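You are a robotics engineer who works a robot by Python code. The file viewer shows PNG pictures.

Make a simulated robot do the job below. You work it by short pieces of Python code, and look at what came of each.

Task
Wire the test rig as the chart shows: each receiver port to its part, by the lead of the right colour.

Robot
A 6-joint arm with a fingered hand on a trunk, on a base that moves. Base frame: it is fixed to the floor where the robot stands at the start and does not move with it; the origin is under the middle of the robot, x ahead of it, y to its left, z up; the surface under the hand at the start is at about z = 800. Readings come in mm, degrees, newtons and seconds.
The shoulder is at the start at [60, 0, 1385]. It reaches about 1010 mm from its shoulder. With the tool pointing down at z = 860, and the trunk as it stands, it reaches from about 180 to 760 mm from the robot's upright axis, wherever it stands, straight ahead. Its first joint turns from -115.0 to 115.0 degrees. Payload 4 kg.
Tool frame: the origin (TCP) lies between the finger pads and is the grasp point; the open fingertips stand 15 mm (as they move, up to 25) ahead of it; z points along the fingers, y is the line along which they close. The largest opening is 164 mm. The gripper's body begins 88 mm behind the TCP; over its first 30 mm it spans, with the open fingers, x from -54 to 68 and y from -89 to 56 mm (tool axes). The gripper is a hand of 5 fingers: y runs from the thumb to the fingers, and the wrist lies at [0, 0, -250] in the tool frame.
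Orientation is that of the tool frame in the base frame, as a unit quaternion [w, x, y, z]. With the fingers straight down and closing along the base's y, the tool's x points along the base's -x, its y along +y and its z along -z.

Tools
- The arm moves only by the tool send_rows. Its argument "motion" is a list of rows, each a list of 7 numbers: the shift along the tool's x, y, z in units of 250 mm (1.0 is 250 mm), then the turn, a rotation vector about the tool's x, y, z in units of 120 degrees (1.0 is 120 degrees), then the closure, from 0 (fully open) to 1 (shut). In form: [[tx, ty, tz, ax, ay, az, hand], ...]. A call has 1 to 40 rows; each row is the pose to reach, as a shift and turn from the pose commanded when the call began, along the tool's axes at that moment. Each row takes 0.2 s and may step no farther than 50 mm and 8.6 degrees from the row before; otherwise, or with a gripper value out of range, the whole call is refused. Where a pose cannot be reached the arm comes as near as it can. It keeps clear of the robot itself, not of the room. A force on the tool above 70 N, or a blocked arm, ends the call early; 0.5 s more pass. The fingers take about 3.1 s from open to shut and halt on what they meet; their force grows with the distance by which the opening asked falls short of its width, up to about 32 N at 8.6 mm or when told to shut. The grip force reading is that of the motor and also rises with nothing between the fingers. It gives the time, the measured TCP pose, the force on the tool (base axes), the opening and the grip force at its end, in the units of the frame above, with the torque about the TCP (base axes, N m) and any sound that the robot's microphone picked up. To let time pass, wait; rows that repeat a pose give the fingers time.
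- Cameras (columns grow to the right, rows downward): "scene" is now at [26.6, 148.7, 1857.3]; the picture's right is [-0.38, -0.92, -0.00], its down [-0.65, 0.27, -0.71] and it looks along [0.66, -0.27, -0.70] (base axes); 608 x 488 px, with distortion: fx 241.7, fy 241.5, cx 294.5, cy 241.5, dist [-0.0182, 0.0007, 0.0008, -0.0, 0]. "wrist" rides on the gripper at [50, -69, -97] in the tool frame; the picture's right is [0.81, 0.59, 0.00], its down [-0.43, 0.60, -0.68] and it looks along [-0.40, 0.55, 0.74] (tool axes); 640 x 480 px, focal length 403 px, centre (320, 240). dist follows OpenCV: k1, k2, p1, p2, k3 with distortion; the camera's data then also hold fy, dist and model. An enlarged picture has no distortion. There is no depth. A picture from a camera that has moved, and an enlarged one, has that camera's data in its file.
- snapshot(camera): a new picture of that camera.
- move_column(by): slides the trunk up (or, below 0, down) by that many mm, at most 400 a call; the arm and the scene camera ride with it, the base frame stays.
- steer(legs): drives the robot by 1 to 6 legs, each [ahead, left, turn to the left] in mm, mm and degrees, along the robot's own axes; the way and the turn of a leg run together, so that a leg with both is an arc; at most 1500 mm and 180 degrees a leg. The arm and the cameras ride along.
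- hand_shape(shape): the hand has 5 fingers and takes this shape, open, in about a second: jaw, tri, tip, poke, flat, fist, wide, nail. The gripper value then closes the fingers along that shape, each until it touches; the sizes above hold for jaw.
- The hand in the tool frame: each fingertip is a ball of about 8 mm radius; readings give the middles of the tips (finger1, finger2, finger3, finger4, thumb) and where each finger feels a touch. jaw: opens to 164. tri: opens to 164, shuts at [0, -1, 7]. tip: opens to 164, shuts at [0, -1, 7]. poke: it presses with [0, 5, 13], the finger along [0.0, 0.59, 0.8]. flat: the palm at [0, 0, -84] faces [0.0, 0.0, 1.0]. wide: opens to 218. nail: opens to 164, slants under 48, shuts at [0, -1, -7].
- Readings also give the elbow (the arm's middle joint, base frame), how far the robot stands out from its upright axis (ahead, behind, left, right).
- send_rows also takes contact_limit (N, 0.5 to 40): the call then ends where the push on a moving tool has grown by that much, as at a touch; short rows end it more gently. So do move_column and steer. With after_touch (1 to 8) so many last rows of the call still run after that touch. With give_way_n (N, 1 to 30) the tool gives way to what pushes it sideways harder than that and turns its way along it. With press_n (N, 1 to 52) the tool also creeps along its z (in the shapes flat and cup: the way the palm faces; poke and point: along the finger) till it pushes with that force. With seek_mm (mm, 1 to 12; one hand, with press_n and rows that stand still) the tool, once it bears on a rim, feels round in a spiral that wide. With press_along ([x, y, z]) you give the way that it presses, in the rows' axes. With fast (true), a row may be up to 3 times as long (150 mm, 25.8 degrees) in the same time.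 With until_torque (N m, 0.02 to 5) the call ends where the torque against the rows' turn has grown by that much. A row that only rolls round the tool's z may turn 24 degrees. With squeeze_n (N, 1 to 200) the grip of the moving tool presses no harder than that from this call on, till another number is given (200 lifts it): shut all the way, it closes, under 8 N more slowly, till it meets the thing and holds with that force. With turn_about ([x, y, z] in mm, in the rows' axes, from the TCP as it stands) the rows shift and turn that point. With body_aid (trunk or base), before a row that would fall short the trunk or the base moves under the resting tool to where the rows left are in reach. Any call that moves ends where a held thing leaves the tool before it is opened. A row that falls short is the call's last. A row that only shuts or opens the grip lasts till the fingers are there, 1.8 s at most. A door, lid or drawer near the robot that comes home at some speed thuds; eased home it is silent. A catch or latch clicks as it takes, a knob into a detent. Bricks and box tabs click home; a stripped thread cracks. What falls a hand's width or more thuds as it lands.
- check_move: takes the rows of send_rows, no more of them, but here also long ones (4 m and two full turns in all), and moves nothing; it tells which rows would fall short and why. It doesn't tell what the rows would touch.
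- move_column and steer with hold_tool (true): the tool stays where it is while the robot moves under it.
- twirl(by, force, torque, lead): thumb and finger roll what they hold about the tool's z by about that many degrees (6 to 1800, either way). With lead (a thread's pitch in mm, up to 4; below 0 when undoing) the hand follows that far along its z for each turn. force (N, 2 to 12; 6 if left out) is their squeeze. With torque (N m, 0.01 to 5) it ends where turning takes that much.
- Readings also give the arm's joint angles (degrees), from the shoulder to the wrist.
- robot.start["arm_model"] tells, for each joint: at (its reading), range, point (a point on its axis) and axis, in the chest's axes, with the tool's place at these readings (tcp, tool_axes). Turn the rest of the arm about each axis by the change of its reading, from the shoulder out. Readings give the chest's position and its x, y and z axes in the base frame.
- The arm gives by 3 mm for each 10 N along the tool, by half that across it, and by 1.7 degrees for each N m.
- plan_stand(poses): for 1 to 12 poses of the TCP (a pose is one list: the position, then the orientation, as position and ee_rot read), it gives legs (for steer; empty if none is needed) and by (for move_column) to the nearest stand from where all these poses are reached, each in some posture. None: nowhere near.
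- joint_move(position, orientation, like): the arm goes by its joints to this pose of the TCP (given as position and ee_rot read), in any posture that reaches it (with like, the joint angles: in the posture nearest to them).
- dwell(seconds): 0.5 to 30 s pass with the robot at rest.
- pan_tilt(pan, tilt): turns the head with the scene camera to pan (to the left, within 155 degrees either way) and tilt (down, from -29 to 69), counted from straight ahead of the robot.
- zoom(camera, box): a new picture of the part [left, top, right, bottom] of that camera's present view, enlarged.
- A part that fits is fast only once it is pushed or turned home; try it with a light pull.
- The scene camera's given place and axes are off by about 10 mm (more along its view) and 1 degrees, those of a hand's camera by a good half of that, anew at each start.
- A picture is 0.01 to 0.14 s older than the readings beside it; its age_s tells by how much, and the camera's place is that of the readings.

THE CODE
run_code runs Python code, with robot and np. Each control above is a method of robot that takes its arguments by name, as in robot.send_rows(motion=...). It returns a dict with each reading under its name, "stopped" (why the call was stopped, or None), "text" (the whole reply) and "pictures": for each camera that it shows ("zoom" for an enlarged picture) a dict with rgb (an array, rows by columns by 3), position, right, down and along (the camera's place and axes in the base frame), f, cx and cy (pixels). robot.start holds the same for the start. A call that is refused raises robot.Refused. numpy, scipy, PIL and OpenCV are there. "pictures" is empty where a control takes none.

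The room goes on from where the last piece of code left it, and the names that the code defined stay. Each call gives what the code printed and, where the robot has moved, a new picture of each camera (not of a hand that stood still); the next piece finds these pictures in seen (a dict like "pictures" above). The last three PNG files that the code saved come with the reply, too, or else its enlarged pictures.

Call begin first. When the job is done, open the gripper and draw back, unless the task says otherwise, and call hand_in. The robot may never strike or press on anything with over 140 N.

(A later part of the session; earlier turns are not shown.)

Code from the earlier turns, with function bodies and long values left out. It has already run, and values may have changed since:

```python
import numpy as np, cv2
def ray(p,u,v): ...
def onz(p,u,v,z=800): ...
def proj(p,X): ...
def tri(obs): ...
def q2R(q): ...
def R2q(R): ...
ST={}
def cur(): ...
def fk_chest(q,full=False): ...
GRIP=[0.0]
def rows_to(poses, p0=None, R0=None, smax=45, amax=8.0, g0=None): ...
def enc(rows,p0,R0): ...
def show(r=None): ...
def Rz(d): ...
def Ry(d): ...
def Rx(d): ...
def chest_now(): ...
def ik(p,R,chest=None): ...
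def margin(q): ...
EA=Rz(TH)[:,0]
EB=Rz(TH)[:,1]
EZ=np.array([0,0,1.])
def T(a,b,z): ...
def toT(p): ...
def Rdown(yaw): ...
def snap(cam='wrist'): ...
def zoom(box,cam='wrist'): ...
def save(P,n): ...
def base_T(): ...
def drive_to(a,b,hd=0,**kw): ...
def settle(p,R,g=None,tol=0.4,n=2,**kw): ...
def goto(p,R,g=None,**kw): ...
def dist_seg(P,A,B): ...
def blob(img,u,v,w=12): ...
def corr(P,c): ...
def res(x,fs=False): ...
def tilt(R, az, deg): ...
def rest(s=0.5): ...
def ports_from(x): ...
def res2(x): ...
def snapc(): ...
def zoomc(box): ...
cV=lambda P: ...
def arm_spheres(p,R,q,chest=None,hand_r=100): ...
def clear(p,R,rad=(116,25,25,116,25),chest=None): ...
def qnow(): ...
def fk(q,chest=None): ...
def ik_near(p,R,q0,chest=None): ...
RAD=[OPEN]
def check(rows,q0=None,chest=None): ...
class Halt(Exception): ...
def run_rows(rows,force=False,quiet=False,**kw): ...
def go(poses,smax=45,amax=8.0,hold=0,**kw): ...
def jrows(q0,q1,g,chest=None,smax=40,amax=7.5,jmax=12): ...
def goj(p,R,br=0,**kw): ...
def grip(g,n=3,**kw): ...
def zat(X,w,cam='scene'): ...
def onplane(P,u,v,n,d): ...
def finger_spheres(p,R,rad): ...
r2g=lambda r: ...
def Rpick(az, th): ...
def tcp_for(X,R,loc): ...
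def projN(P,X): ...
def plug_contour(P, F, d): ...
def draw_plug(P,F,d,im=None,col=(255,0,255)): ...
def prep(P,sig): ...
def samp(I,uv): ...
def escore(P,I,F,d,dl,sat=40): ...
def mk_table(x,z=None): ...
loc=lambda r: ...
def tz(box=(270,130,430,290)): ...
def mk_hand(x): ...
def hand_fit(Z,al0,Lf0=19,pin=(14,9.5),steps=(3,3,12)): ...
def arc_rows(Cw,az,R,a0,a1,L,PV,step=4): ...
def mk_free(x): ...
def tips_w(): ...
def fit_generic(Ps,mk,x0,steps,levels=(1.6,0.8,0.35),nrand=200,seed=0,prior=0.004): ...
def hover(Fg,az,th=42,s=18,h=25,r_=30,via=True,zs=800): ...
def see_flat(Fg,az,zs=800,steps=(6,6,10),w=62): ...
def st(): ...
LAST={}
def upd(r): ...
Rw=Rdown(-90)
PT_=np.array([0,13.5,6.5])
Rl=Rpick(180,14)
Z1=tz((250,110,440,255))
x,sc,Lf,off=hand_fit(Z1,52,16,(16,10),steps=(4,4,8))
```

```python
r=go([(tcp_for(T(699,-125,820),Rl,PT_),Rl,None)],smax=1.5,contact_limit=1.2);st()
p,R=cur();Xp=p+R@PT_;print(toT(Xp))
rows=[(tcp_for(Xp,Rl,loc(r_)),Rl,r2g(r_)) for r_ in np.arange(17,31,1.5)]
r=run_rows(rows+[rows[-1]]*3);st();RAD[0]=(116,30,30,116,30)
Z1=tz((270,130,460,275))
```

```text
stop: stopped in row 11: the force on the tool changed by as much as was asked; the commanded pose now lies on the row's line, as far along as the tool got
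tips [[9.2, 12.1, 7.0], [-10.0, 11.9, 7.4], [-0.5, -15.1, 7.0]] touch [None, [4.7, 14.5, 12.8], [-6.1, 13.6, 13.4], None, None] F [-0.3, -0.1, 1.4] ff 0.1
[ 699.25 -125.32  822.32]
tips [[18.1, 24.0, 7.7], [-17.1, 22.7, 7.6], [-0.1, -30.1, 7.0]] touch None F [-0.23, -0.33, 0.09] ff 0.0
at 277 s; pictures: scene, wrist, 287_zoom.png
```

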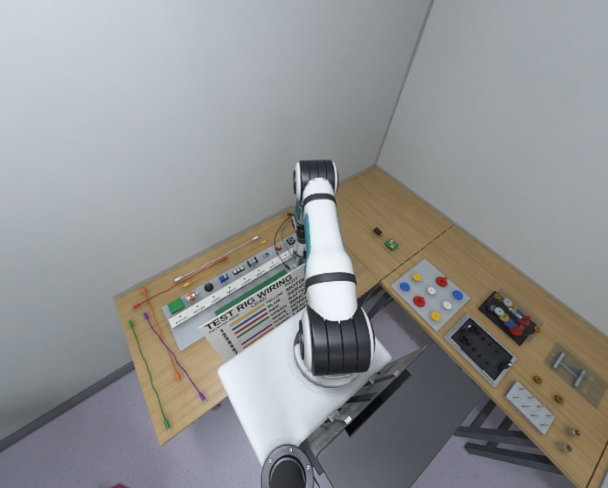

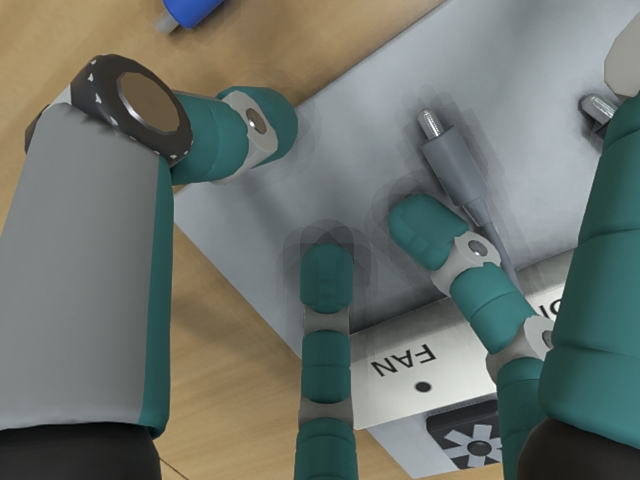

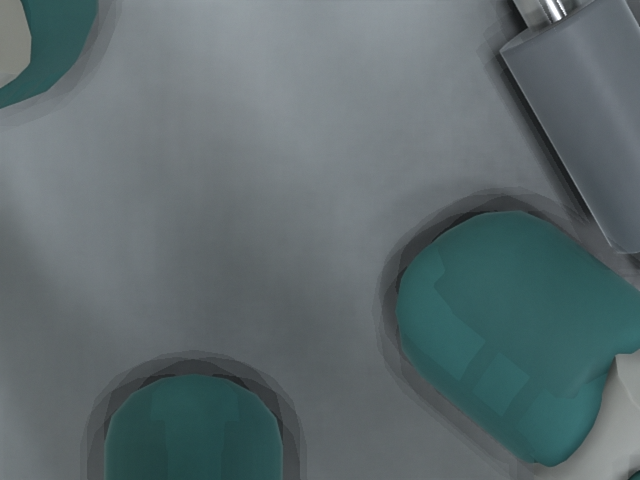

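```python
p,R=cur()
r=go([(p+[0,0,50],R,None)])
RAD[0]=(116,90,90,116,90)
r=go([(T(790,-110,1010),tilt(Rdown(-54),90,30),0)],hold=3);rest()
W=snapc()
```

```text
at 283 s; pictures: scene, wrist
```

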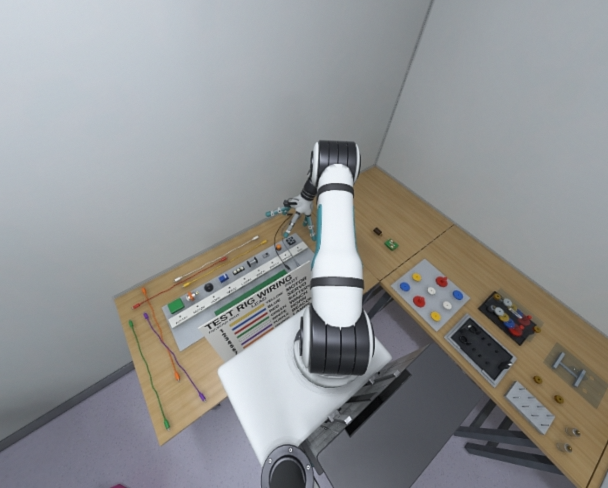

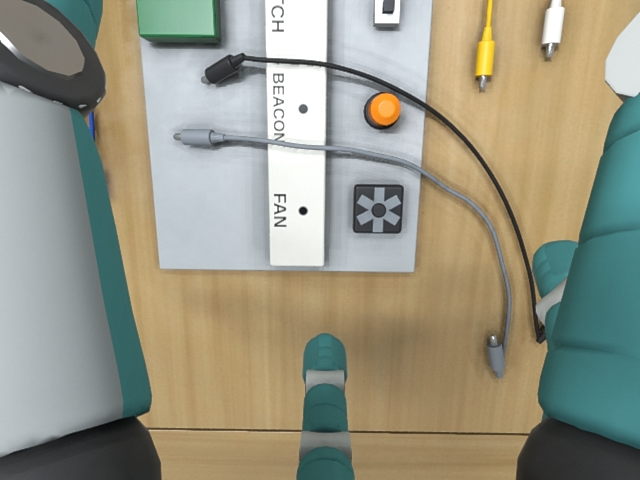

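```python
Za=zoomc([440,290,580,395]);Zb=zoomc([160,30,320,160])
r=goto(T(860,-270,930),Rdown(36),0);rest()
W=snapc()
```

```text
at 287 s; pictures: scene, wrist, 294_zoom.png, 295_zoom.png
```

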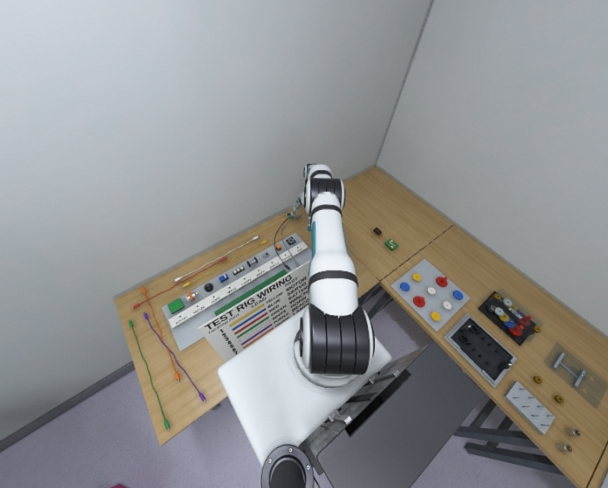

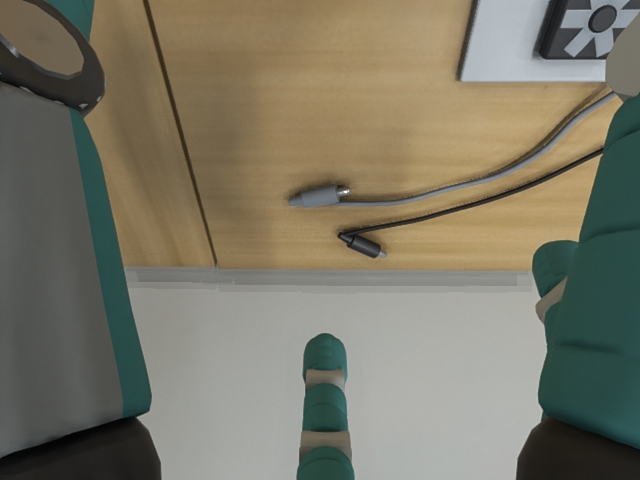

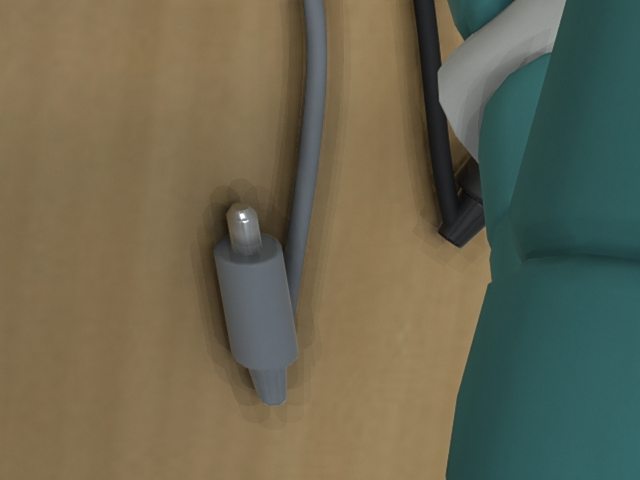

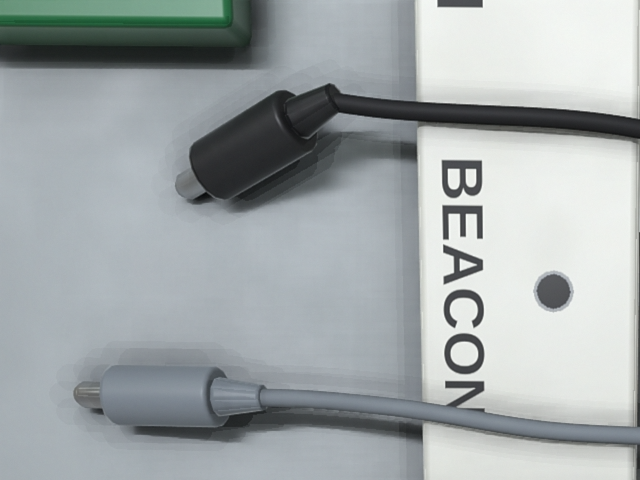

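```python
Ztop=Zb
r=go([(T(780,-100,930),Rdown(10),r2g(29))]);RAD[0]=(116,29,29,116,29)
Rg=Rpick(188,10)
r=goto(tcp_for(T(731,-34,858),Rg,loc(29)),Rg);rest()
Zb=zat(T(715,-38,826),60,'wrist')
```

```text
at 293 s; pictures: scene, wrist, 308_zoom.png
```

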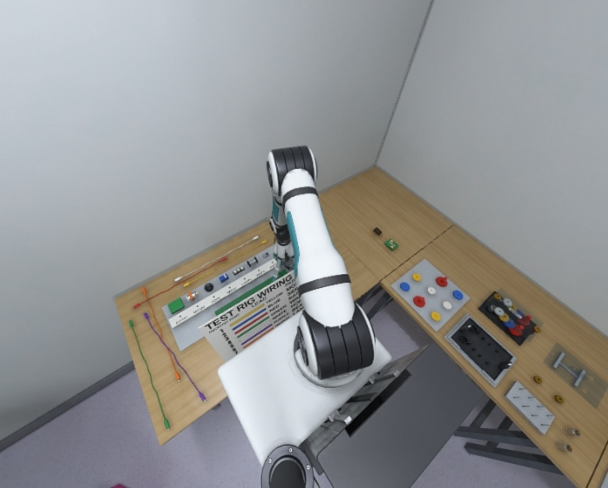

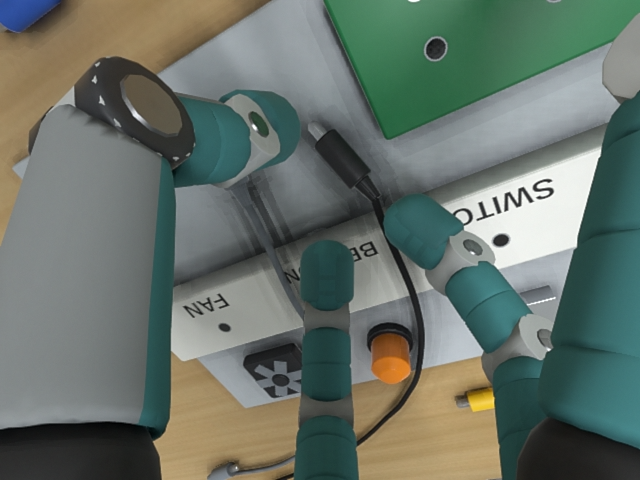

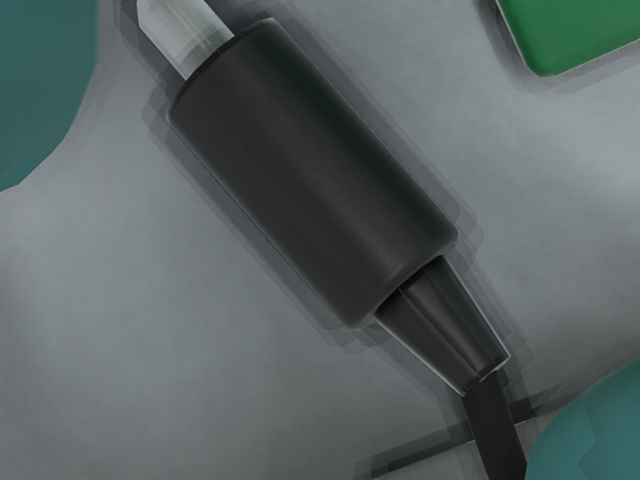

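```python
J,e=tri([(Ztop,334,98),(Zb,486,377)]);print('joint',toT(J),e)
Ft,e=tri([(Ztop,205,176),(Zb,222,66)]);print('face',toT(Ft),e,np.linalg.norm(J-Ft))
Rg=Rpick(186,10)
X=J+Rz(6)@EA*6.0-EZ*10;print(toT(X))
r=goto(tcp_for(X+[0,0,20],Rg,loc(29)),Rg)
r=go([(tcp_for(X,Rg,loc(29)),Rg,None)],smax=3,hold=2,contact_limit=2.5);st();print(tips_w()[[1,2,4]])
Z1=tz((250,110,440,255))
```

```text
joint [730.61 -30.49 828.45] [np.float64(0.2992136857380837), np.float64(0.2992136857381988)]
face [701.69 -42.26 814.38] [np.float64(0.9430806685502391), np.float64(0.9430806685501182)] 34.25397977800546
[736.58 -29.86 818.45]
stop: stopped in row 6: the force on the tool changed by as much as was asked; the commanded pose now lies on the row's line, as far along as the tool got
tips [[16.6, 23.4, 6.5], [-16.0, 22.1, 6.4], [-0.2, -28.9, 5.9]] touch [None, None, [-20.1, 30.8, 7.6], None, None] F [-1.3, 0.6, 1.2] ff 0.2
[[735.83 -13.81 826.17]
 [737.98 -46.37 826.51]
 [686.44 -35.88 835.75]]
at 297 s; pictures: scene, wrist, 314_zoom.png
```

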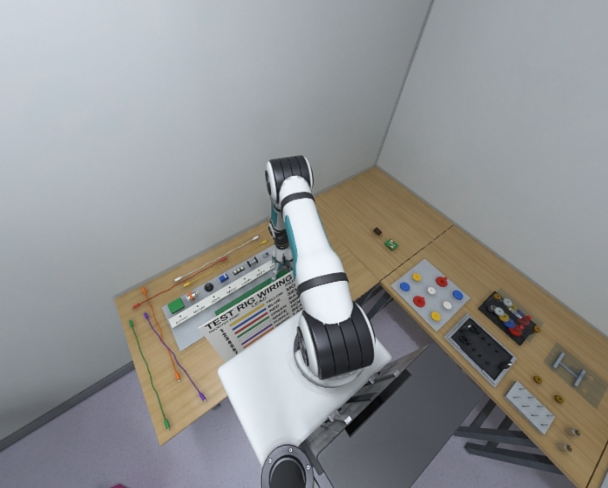

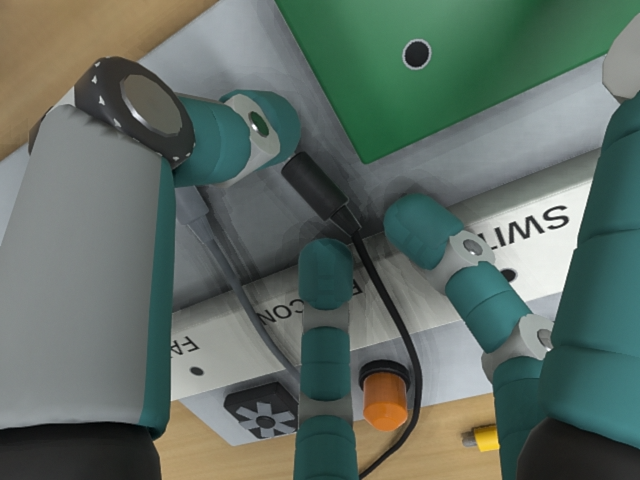

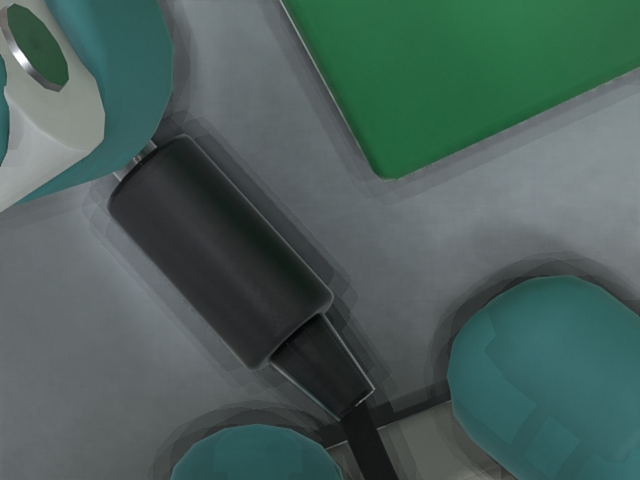

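```python
X=T(734.3,-30.3,824.5)
rows=[(tcp_for(X,Rg,loc(r_)),Rg,r2g(r_)) for r_ in np.arange(28,15.9,-1.5)]
rows+=[(tcp_for(X+[0,0,dz],Rg,loc(r_)),Rg,r2g(r_)) for r_,dz in [(15.5,0.5),(15,1.5),(15,3),(15,6),(15,10),(15,15),(15,20),(15,26),(15,32)]]
r=run_rows(rows+[rows[-1]]*4);st();RAD[0]=(116,15,15,116,15)
Z1=tz((250,110,440,255))
```

```text
Traceback (most recent call last):
  File "code53", line 5, in <module>
    r=run_rows(rows+[rows[-1]]*4);st();RAD[0]=(116,15,15,116,15)
  File "code21", line 39, in run_rows
    raise Halt('stopped: '+str(r['stopped']))
Halt: stopped: stopped in row 15: the held thing left the tool; the commanded pose is now the measured one
at 301 s; pictures: scene, wrist
```

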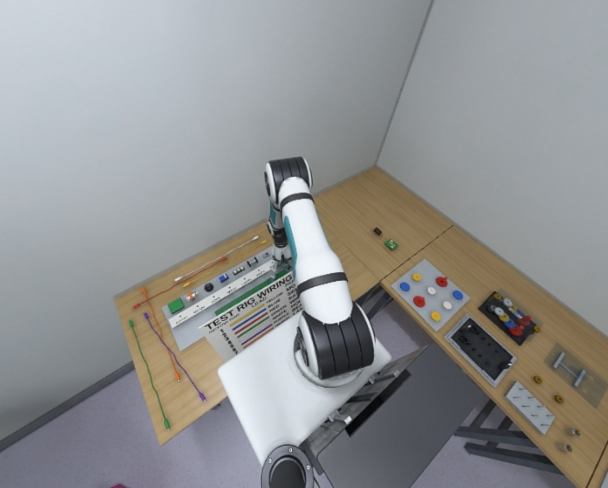

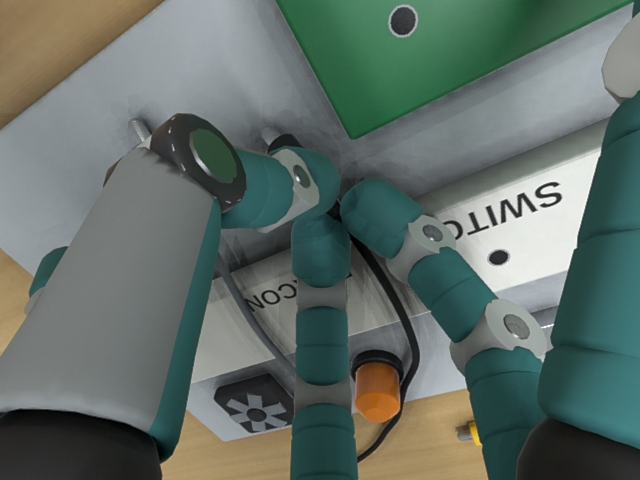

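```python
print(LAST['text'])
Z1=tz((250,110,440,255))
r=rest(1.0);st()
Z2=tz((250,110,440,255));save(np.hstack([Z1['rgb'],Z2['rgb']]),'v.png')
```

```text
t: 300.6
position: [666.7, -284.4, 838.1]
ee_rot: [-0.073, 0.788, 0.609, -0.054]
wrist_force: [-0.3, -0.5, 0.2]
torque: [0.04, 0.03, 0.03]
finger_gap: 17.8
finger_force: 10.3
shape: tip
fingertips: [[99.3, -31.6, 0.1], [8.8, 7.5, 4.6], [-9.9, 7.9, 3.9], [-92.2, -29.5, 3.4], [-0.1, -8.6, 2.3]]
touch: [-, [2.7, 5.8, 5.6], [-3.0, 6.1, 4.8], -, [-3.6, -6.4, 10.1]]
joint angles: [20.4, 72.2, 0.0, 89.3, -8.9, 28.1, -17.9]
elbow: [580.5, -187.5, 1457.2]
joints allow a turn about the tool's z of: [190.0, -150.0]
trunk travel left (down, up): [-913.0, 77.0]
robot x, y, heading: [266.1, 62.2, -20.3]
stands out: [596.0, 318.0, 308.0, 308.0]
chest position: [264.3, 59.8, 1384.8]
chest axes: [[0.9376, -0.3478, -0.002], [0.3478, 0.9376, 0.0], [0.0018, -0.0007, 1.0]]
head pan, tilt: [-35.1, 55.1]
stopped in row 15: the held thing left the tool; the commanded pose is now the measured one
tips [[9.2, 6.5, 4.0], [-7.5, 7.2, 5.1], [-0.2, -8.1, 1.8]] touch [None, [2.9, 4.8, 5.6], [-2.9, 5.7, 5.7], None, [-3.6, -8.0, 11.7]] F [0.37, 0.03, 0.79] ff 5.5
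at 302 s; pictures: scene, wrist, v.png
```

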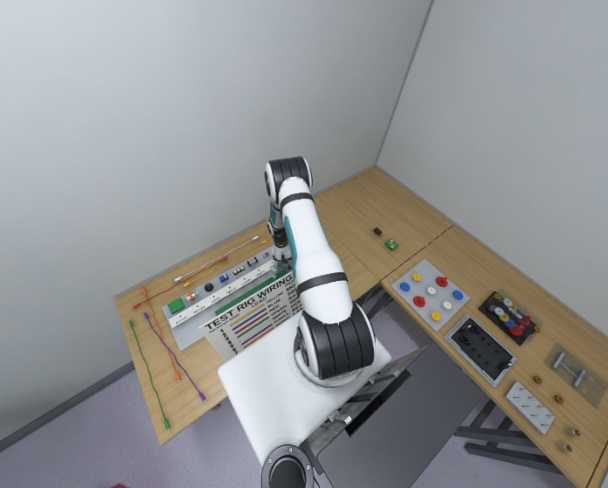

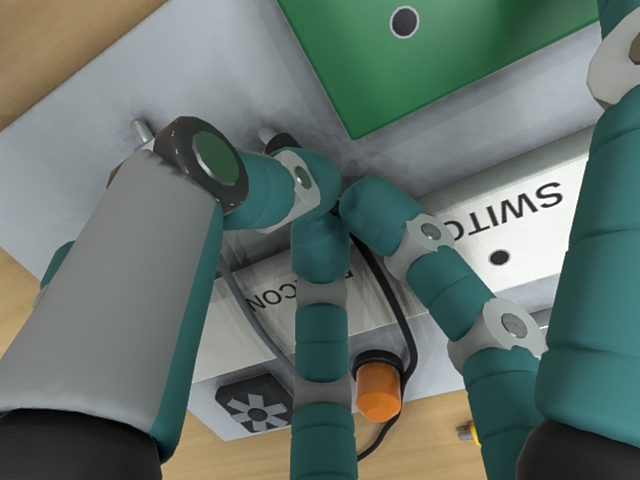

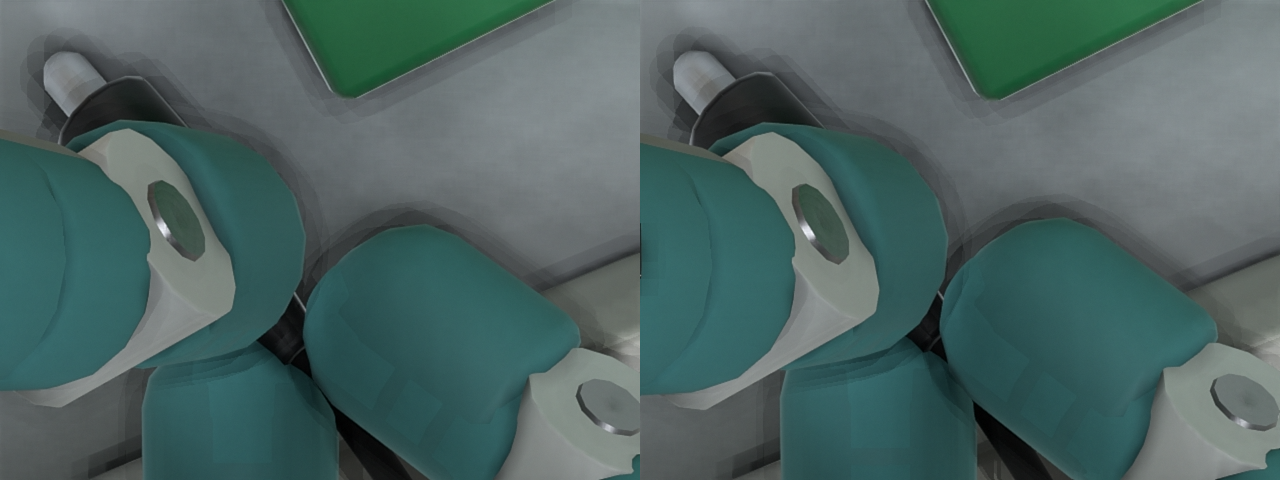

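```python
def go_held(poses,tries=4,**kw):
    # carry on after a spurious 'left the tool' stop as long as fingers still feel something
    for i in range(tries):
        try: return go(poses,**kw)
        except Halt as e:
            print('halt:',str(e)[:70],LAST.get('touch'))
            if 'left the tool' not in str(e) or not LAST.get('touch') or len(poses)>1: raise
p,R=cur()
r=go_held([(p+[0,0,30],R,None)],smax=6,hold=3);st()
Z1=tz((230,100,440,255))
```

```text
halt: stopped: stopped in row 3: the held thing left the tool; the commanded [None, [2.4, 11.1, 10.9], None, None, None]
tips [[9.8, 12.2, 7.3], [-8.1, 12.3, 5.4], [0.5, -15.6, 6.9]] touch None F [0.13, 0.02, 0.13] ff 0.0
at 304 s; pictures: scene, wrist, 324_zoom.png
```

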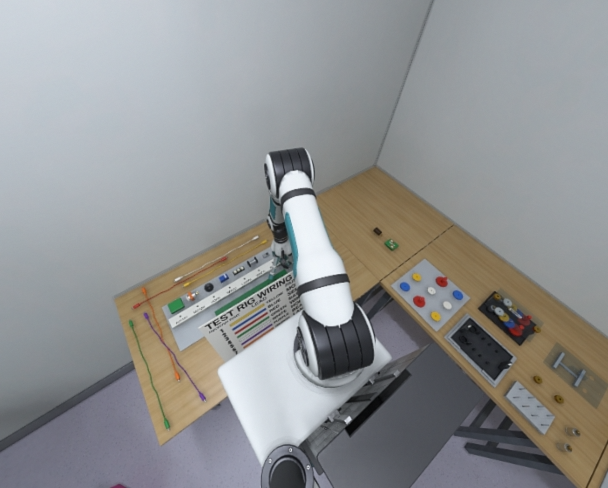

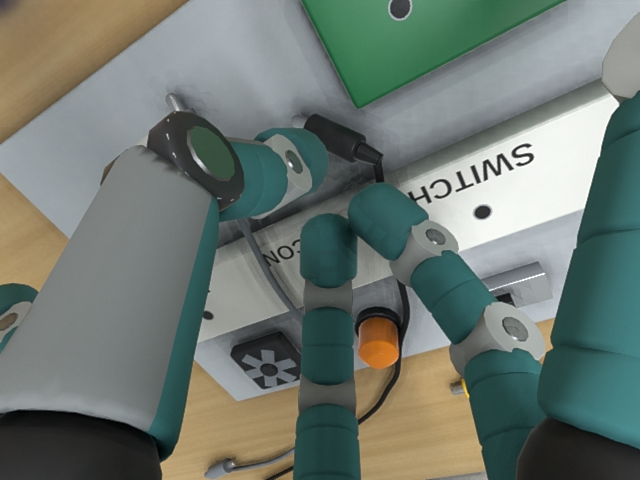

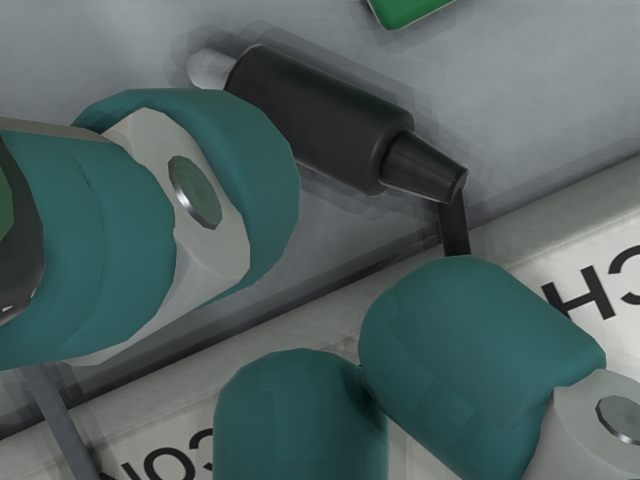

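```python
p,R=cur()
r=go([(p+[0,0,60],R,r2g(30))]);RAD[0]=(116,30,30,116,30)
r=go([(T(740,300,930),Rdown(45),None),(T(700,560,950),Rdown(90),None)])
r=go([(T(560,560,960),tilt(Rdown(126),-90,20),0)],hold=3);rest();RAD[0]=(116,90,90,116,90)
W=snapc()
r=upd(robot.pan_tilt(pan=30,tilt=60))
```

```text
at 314 s; pictures: scene, wrist
```

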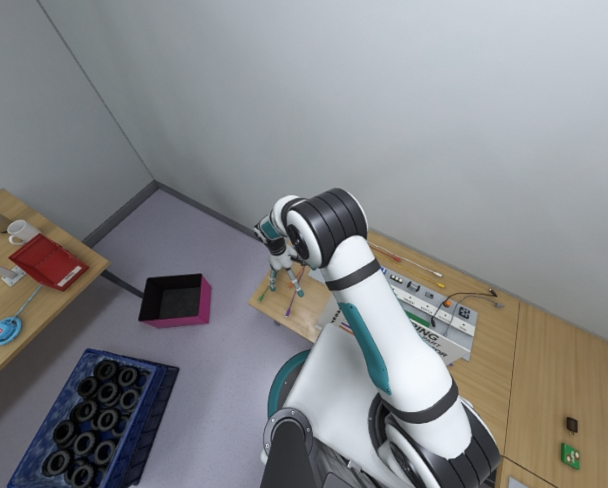

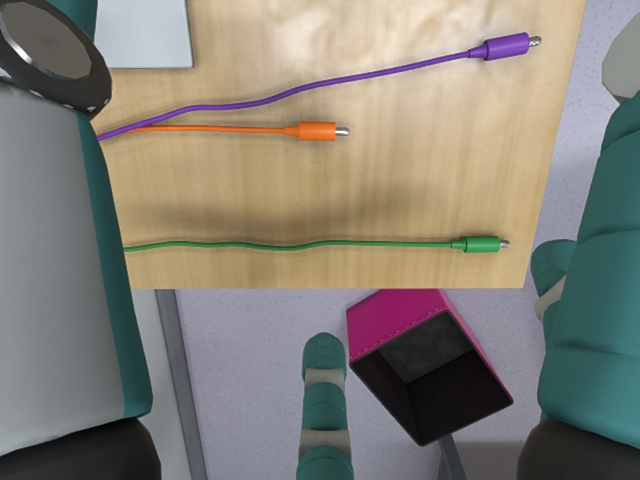

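```python
a=onz(W,528,42,806);b=onz(W,485,50,806);az=np.degrees(np.arctan2((a-b)@EB,(a-b)@EA))
F,az,sc,im1=see_flat(a,az,steps=(4,4,6),w=45);print(toT(F),az,sc)
print('orange',toT(onz(W,335,131,806)),'green',toT(onz(W,499,244,806)),'table left edge',toT(onz(W,300,288,800)),toT(onz(W,524,288,800)))
r=upd(robot.hand_shape(shape='nail'));GRIP[0]=0
Rn=Rdown(az-90+(360 if az<0 else 0));X=F-Rz(az)@EA*12;X[2]=800
r=go([(X+[0,0,60],Rn,r2g(23))],hold=3);RAD[0]=(116,23,23,116,23)
r=goto(X+[0,0,14],Rn);st()
r=go([(X+[0,0,-4],Rn,None)],smax=1.5,contact_limit=3);st();print(toT(cur()[0]));print(tips_w())
Z1=tz((250,130,440,275))
```

```text
[438.39 507.55 806.  ] -170.09987901973454 0.6754364920139863
orange [553.72 559.57 806.  ] green [431.27 641.5  806.  ] table left edge [580.11 682.71 800.  ] [402.07 682.38 800.  ]
tips [[13.7, 19.4, -6.9], [-12.7, 19.0, -8.2], [0.3, -22.7, -7.3]] touch None F [-0.5, 0.6, 0.4] ff 0.1
stop: stopped in row 12: the force on the tool changed by as much as was asked; the commanded pose now lies on the row's line, as far along as the tool got
tips [[13.7, 19.4, -6.9], [-12.7, 19.0, -8.2], [0.3, -22.7, -7.3]] touch [None, None, None, None, [-0.8, -22.6, 0.6]] F [-0.3, -0.1, 1.1] ff 0.0
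[453.69 508.38 800.3 ]
[[353.04 455.25 807.79]
 [436.94 525.21 807.21]
 [463.03 529.28 808.41]
 [571.33 491.72 810.86]
 [457.25 485.98 807.65]]
at 322 s; pictures: scene, wrist, 334_zoom.png, 341_zoom.png
```

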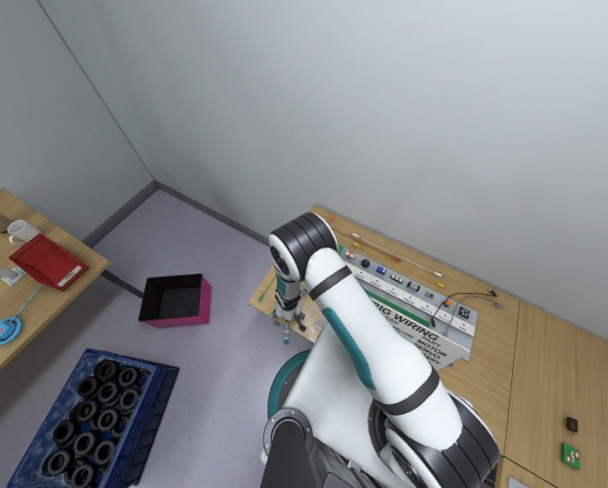

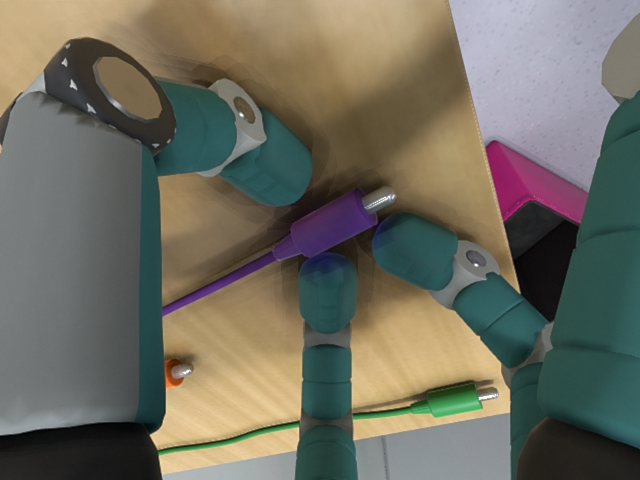

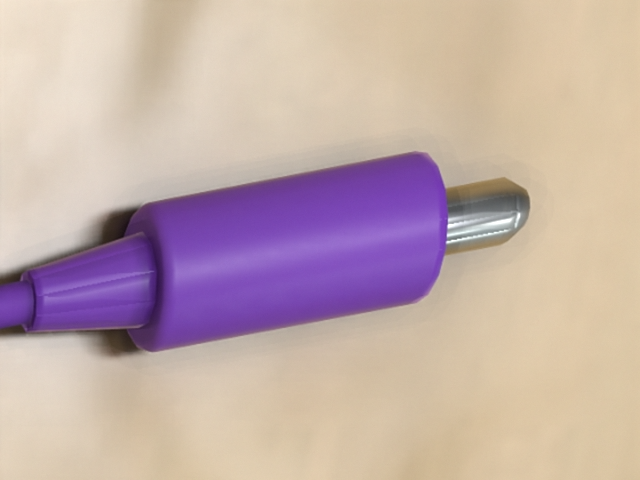

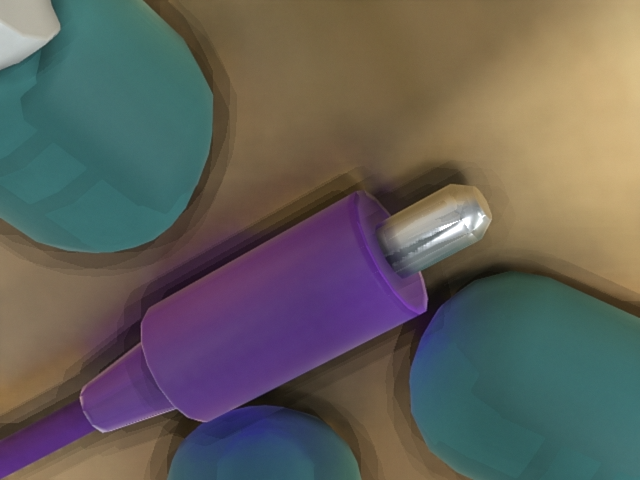

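```python
print(LAST['text'][:420]);print(toT(X))
r=goto(X+[0,0,2],Rn);print(toT(cur()[0]))
g=GRIP[0]
r=upd(robot.send_rows(motion=[[0,0,0,0,0,0,g]]*3,press_n=3));st();print(toT(cur()[0]))
r=upd(robot.send_rows(motion=[[0,0,0,0,0,0,1.0]]*4,press_n=3,squeeze_n=5));GRIP[0]=1.0;st();print(toT(cur()[0]),r['stopped'],r['finger_gap'])
Z1=tz((250,130,440,275))
p,R=cur();r=go([(p+[0,0,24],R,None)],smax=8,hold=2);st()
Z2=tz((250,130,440,275))
for i in range(3): rest(4);st()
Z3=tz((250,130,440,275));save(np.hstack([Z1['rgb'],Z2['rgb'],Z3['rgb']]),'v.png')
```

```text
t: 322.0
position: [603.0, 317.3, 800.3]
ee_rot: [-0.002, 0.094, 0.996, -0.001]
wrist_force: [-0.3, -0.1, 1.1]
torque: [-0.01, 0.0, 0.03]
finger_gap: 30.6
finger_force: 0.0
shape: nail
fingertips: [[108.2, -35.4, -7.0], [13.7, 19.4, -6.9], [-12.7, 19.0, -8.2], [-113.1, -36.3, -10.9], [0.3, -22.7, -7.3]]
touch: [-, -, -, -, [-0.8, -22.6, 0.6]]
joint angles: [-64.7, 72.3, 0.0, 106.4, 3.1, 1.5, -38.0]
elbow: [569.1, 283
[450.21 509.62 800.  ]
[450.1  507.14 801.3 ]
tips [[12.6, 19.2, -7.4], [-12.7, 19.0, -8.2], [0.3, -22.7, -7.3]] touch [None, [14.1, 19.3, 0.0], None, None, [-0.7, -23.7, 0.2]] F [-0.01, -0.08, 0.78] ff 0.0
[448.17 508.88 800.9 ]
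tips [[8.5, 11.1, -9.0], [-8.3, 11.4, -9.0], [-0.5, -14.0, -8.2]] touch [None, [6.3, 5.0, -8.6], [-7.7, 4.9, -8.3], [-109.3, -34.8, 0.1], [0.2, -7.4, -7.2]] F [-0.02, 0.19, 2.83] ff 5.2
[449.57 508.55 799.8 ] None 13.6
tips [[8.6, 10.6, -8.5], [-7.9, 10.6, -7.9], [-0.5, -14.0, -8.2]] touch [None, [7.5, 5.1, -7.6], [-8.4, 4.9, -7.2], None, [0.3, -8.6, -7.2]] F [-0.25, 0.0, 0.12] ff 5.0
tips [[8.6, 10.6, -8.5], [-7.9, 10.6, -7.9], [-0.5, -14.0, -8.2]] touch [None, [8.4, 4.1, -6.9], [-7.9, 4.9, -7.4], None, [-0.1, -8.0, -7.1]] F [-0.07, 0.09, -0.11] ff 5.1
tips [[8.6, 10.6, -8.5], [-7.9, 10.6, -7.9], [-0.5, -14.0, -8.2]] touch [None, [7.5, 4.3, -6.6], [-7.8, 3.7, -7.1], None, [-0.3, -7.8, -7.3]] F [0.16, 0.06, -0.02] ff 5.3
tips [[8.6, 10.6, -8.5], [-7.9, 10.6, -7.9], [-0.5, -14.0, -8.2]] touch [None, [7.6, 3.2, -6.7], [-7.7, 4.1, -6.7], None, [0.2, -7.9, -6.8]] F [0.09, 0.1, -0.14] ff 5.1
at 340 s; pictures: scene, wrist, v.png
```

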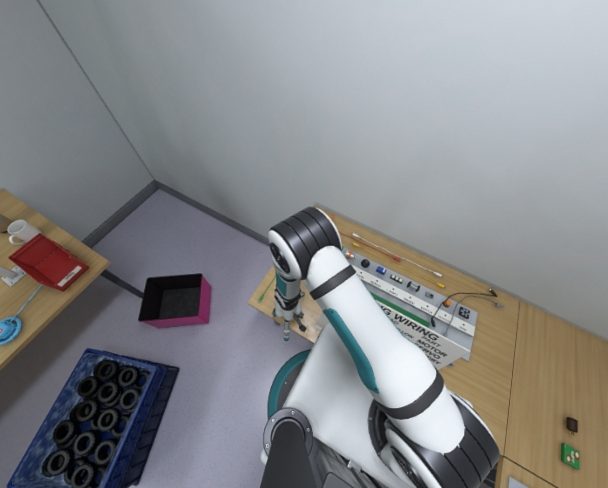

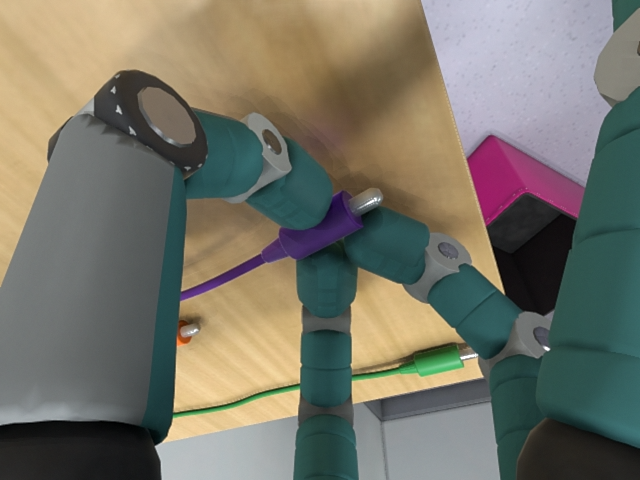

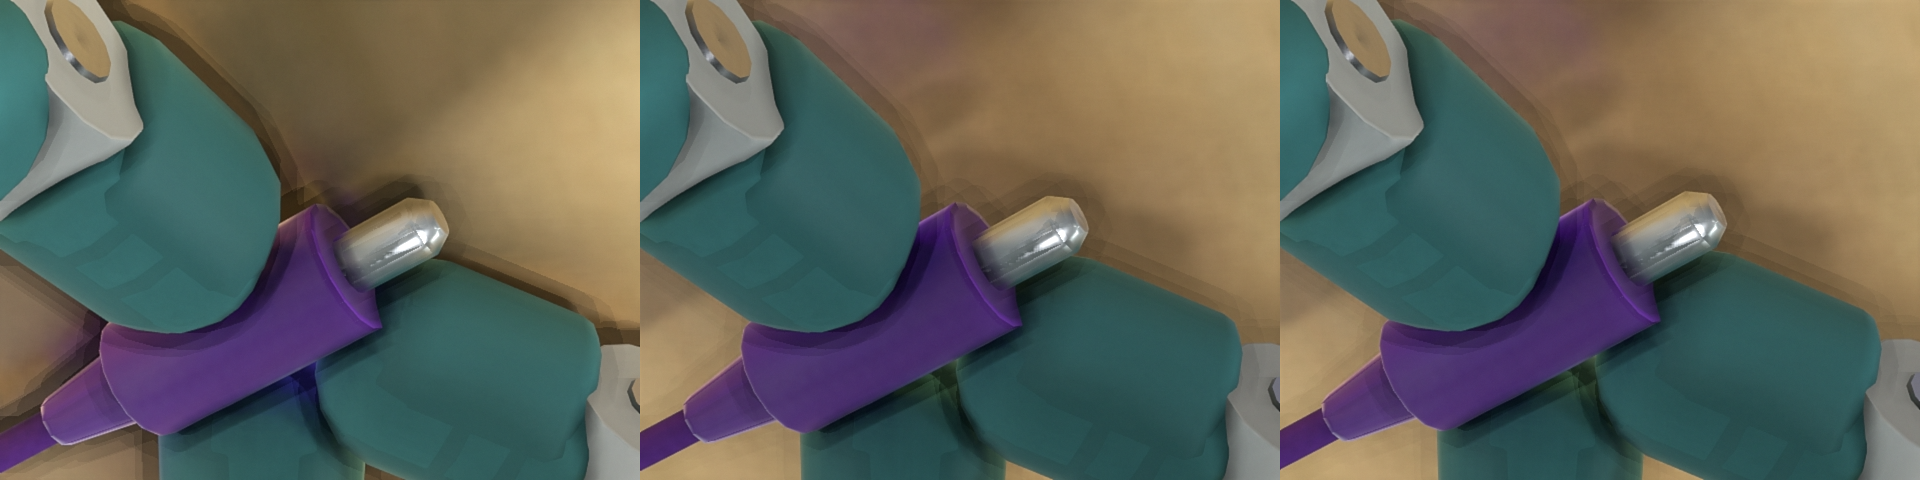

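```python
p,R=cur()
r=go([(p-[0,0,23],R,None)],smax=6,contact_limit=2);st()
r=grip(r2g(23),n=3);st()
p,R=cur();r=go([(p+[0,0,45],R,None)],hold=1)
r=upd(robot.move_column(by=-150,hold_tool=True));show();print(r['chest position'],r['stopped'])
rest()
F,az,sc,im1=see_flat(F,az,steps=(5,5,8),w=75);print(toT(F),az,sc)
save(im1,'v.png')
```

```text
stop: stopped in row 4: the force on the tool changed by as much as was asked; the commanded pose now lies on the row's line, as far along as the tool got
tips [[8.6, 10.6, -8.5], [-7.9, 10.6, -7.9], [-0.5, -14.0, -8.2]] touch [None, [7.8, 4.1, -7.8], [-7.8, 5.3, -7.2], [-93.7, -31.0, 10.3], [0.1, -8.5, -7.1]] F [0.1, 0.8, 1.5] ff 5.0
tips [[13.9, 17.5, -7.3], [-13.9, 19.1, -8.7], [-0.3, -23.0, -7.2]] touch None F [0.04, 0.03, 0.59] ff 0.0
{'t': 347.1, 'position': [598.3, 318.6, 854.4], 'wrist_force': [0.0, 0.6, -0.1], 'finger_gap': 30.4, 'finger_force': 0.1, 'joint angles': [-65.2, 38.6, 0.0, 126.5, 0.0, 14.8, -34.5]}
[263.4, 62.9, 1234.6] None
[439.1 506.6 806. ] -170.11053152559202 0.4520215508108554
at 348 s; pictures: scene, wrist, v.png
```

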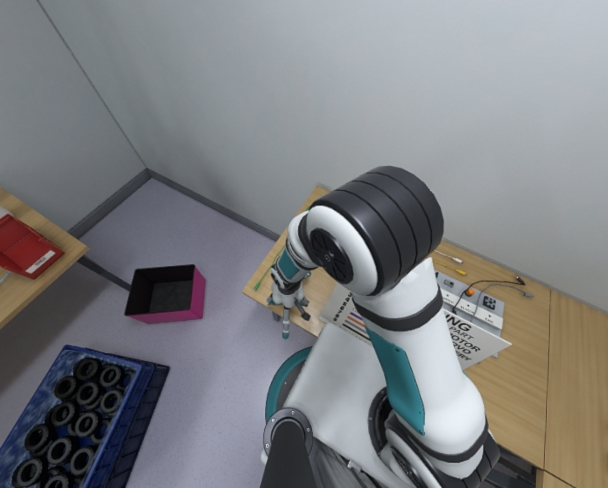

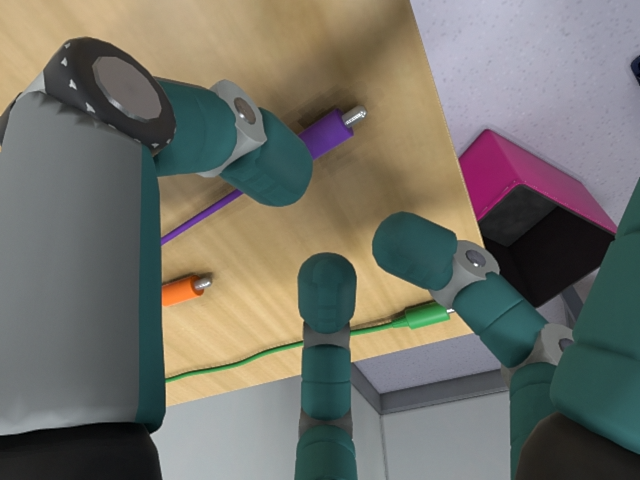

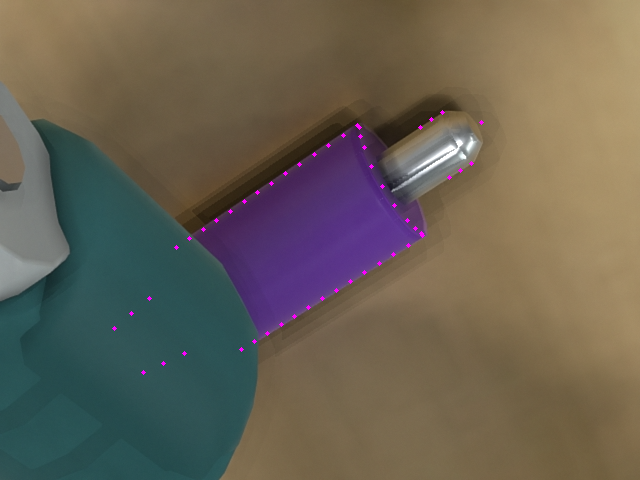

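```python
r=upd(robot.hand_shape(shape='tip'));GRIP[0]=0
X=F-Rz(az)@EA*(34+17);X[2]=814.7
r=go([(X+[0,0,30],Rn,r2g(17))],hold=8);RAD[0]=(116,17,17,116,17)
r=goto(X+[0,0,4],Rn);st()
r=go([(X+[0,0,-4],Rn,None)],smax=1.0,contact_limit=3);st();print(toT(cur()[0]),toT(X))
Z1=tz((250,110,460,270))
r=upd(robot.send_rows(motion=[[0,0,0,0,0,0,1.0]]*3,press_n=4,squeeze_n=4));GRIP[0]=1.0;st();print(toT(cur()[0]),r['stopped'],r['finger_gap'],ST['fingertips'])
Z2=tz((250,110,460,270))
p,R=cur();r=go([(p+[0,0,56],R,None)],smax=8,hold=2);st()
Z3=tz((250,110,460,270));save(np.hstack([Z1['rgb'],Z2['rgb'],Z3['rgb']]),'v.png')
```

```text
tips [[10.5, 13.3, 6.9], [-10.3, 13.2, 7.3], [1.0, -16.9, 6.1]] touch None F [-0.2, 0.1, 0.9] ff 0.1
stop: stopped in row 5: the force on the tool changed by as much as was asked; the commanded pose now lies on the row's line, as far along as the tool got
tips [[10.5, 13.3, 6.9], [-10.3, 13.2, 7.3], [1.0, -16.9, 6.1]] touch [None, None, None, None, [0.5, -18.9, 16.2]] F [0.5, 0.7, 1.0] ff 0.1
[488.82 516.07 815.2 ] [489.34 515.36 814.7 ]
tips [[4.7, 2.9, 10.4], [-5.2, 2.5, 10.2], [-0.6, -6.2, 8.7]] touch None F [-0.33, 1.25, 7.0] ff 3.7
[488.42 516.88 818.4 ] None 0.3 [[105.6, -34.5, -5.5], [4.7, 2.9, 10.4], [-5.2, 2.5, 10.2], [-107.2, -34.8, -4.9], [-0.6, -6.2, 8.7]]
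tips [[4.7, 2.9, 10.4], [-5.2, 3.3, 9.7], [-0.6, -6.2, 8.7]] touch None F [-0.34, -0.1, 0.04] ff 4.2
at 359 s; pictures: scene, wrist, v.png
```

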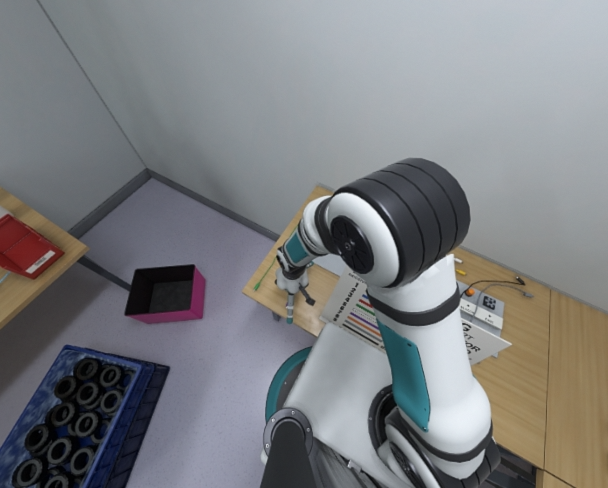

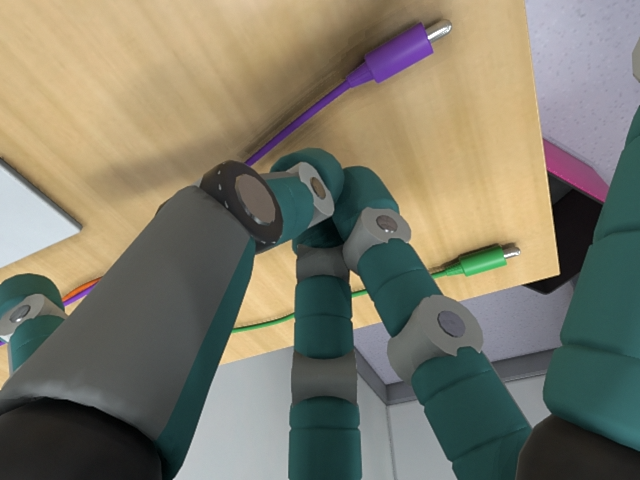

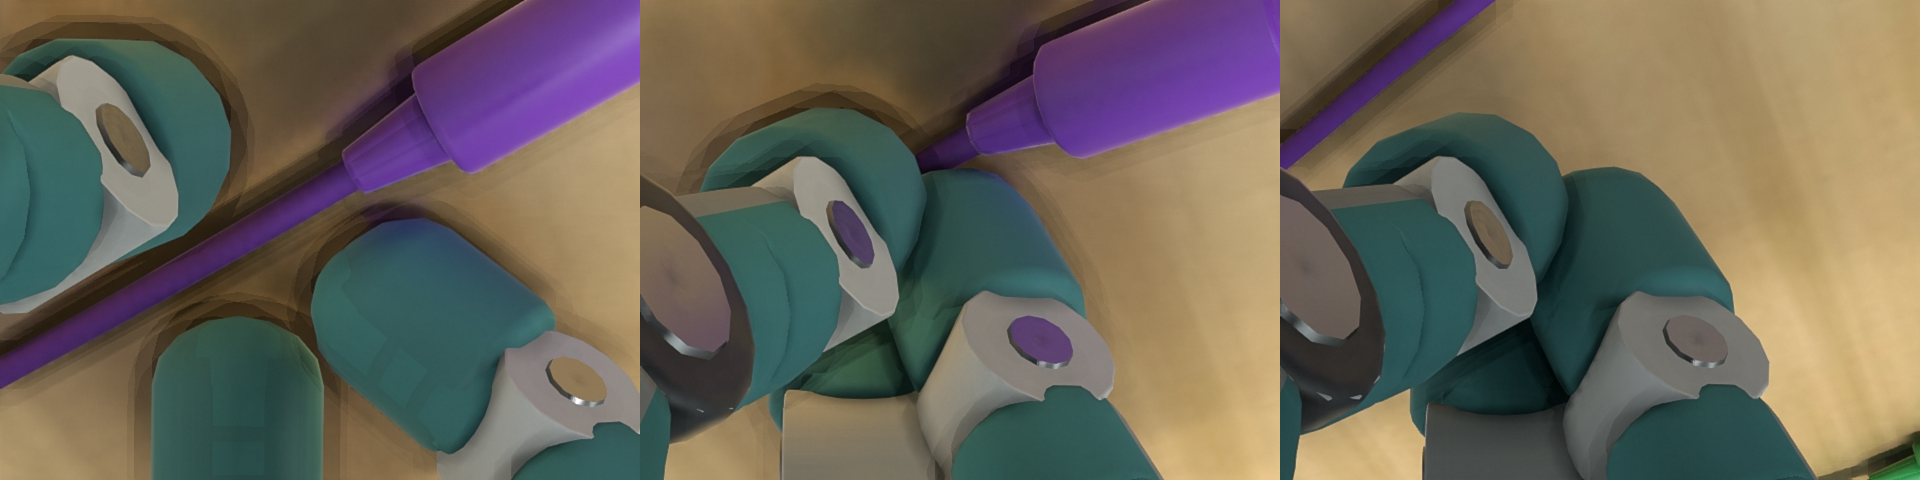

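```python
r=grip(r2g(24),n=3);RAD[0]=(116,24,24,116,24)
rest();F,az,sc,im1=see_flat(F,az,steps=(6,6,14),w=70);print(toT(F),az,sc)
def Rtrans(az,sg=1):
    # tool upright, pin along sg*x
    return Rdown(az-90*sg)
def pick_trans(F,az,sg=1,s=13,zs=800,sq=5):
    Rn=Rtrans(az,sg);X=F-Rz(az)@EA*s;X[2]=zs+14.9
    X=X+Rn[:,1]*1.5
    go([(X+[0,0,25],Rn,r2g(24))]);goto(X+[0,0,4],Rn)
    go([(X+[0,0,-4],Rn,None)],smax=1.0,contact_limit=2.5,quiet=True);print('down',toT(cur()[0])-toT(X));st()
    r=upd(robot.send_rows(motion=[[0,0,0,0,0,0,1.0]]*3,press_n=3,squeeze_n=sq));GRIP[0]=1.0;st();print(r['stopped'],r['finger_gap'],ST['fingertips'][0],ST['fingertips'][3])
    p,R=cur();go([(p+[0,0,24],R,None)],smax=8,hold=1);st();RAD[0]=(116,14,14,116,14)
pick_trans(F,az,sq=4)
Z2=tz((250,110,460,270));save(np.hstack([im1,Z2['rgb']]),'v.png')
```

```text
Traceback (most recent call last):
  File "code61", line 3, in <module>
    rest();F,az,sc,im1=see_flat(F,az,steps=(6,6,14),w=70);print(toT(F),az,sc)
                       ~~~~~~~~^^^^^^^^^^^^^^^^^^^^^^^^^^
  File "code42", line 3, in see_flat
    Z=zat(np.array(Fg)-Rz(az)@EA*10,w,'wrist');f=toT(Fg)
  File "code22", line 14, in zat
    Z=zoom([u-w,v-h,u+w,v+h],cam)
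  File "code9", line 5, in zoom
    r=robot.zoom(camera=cam,box=[int(round(x)) for x in box]);P=r['pictures']['zoom'];P['tcp']=cur();return P
Refused: -1 is not a number from 0 to 480
at 363 s; pictures: scene, wrist
```

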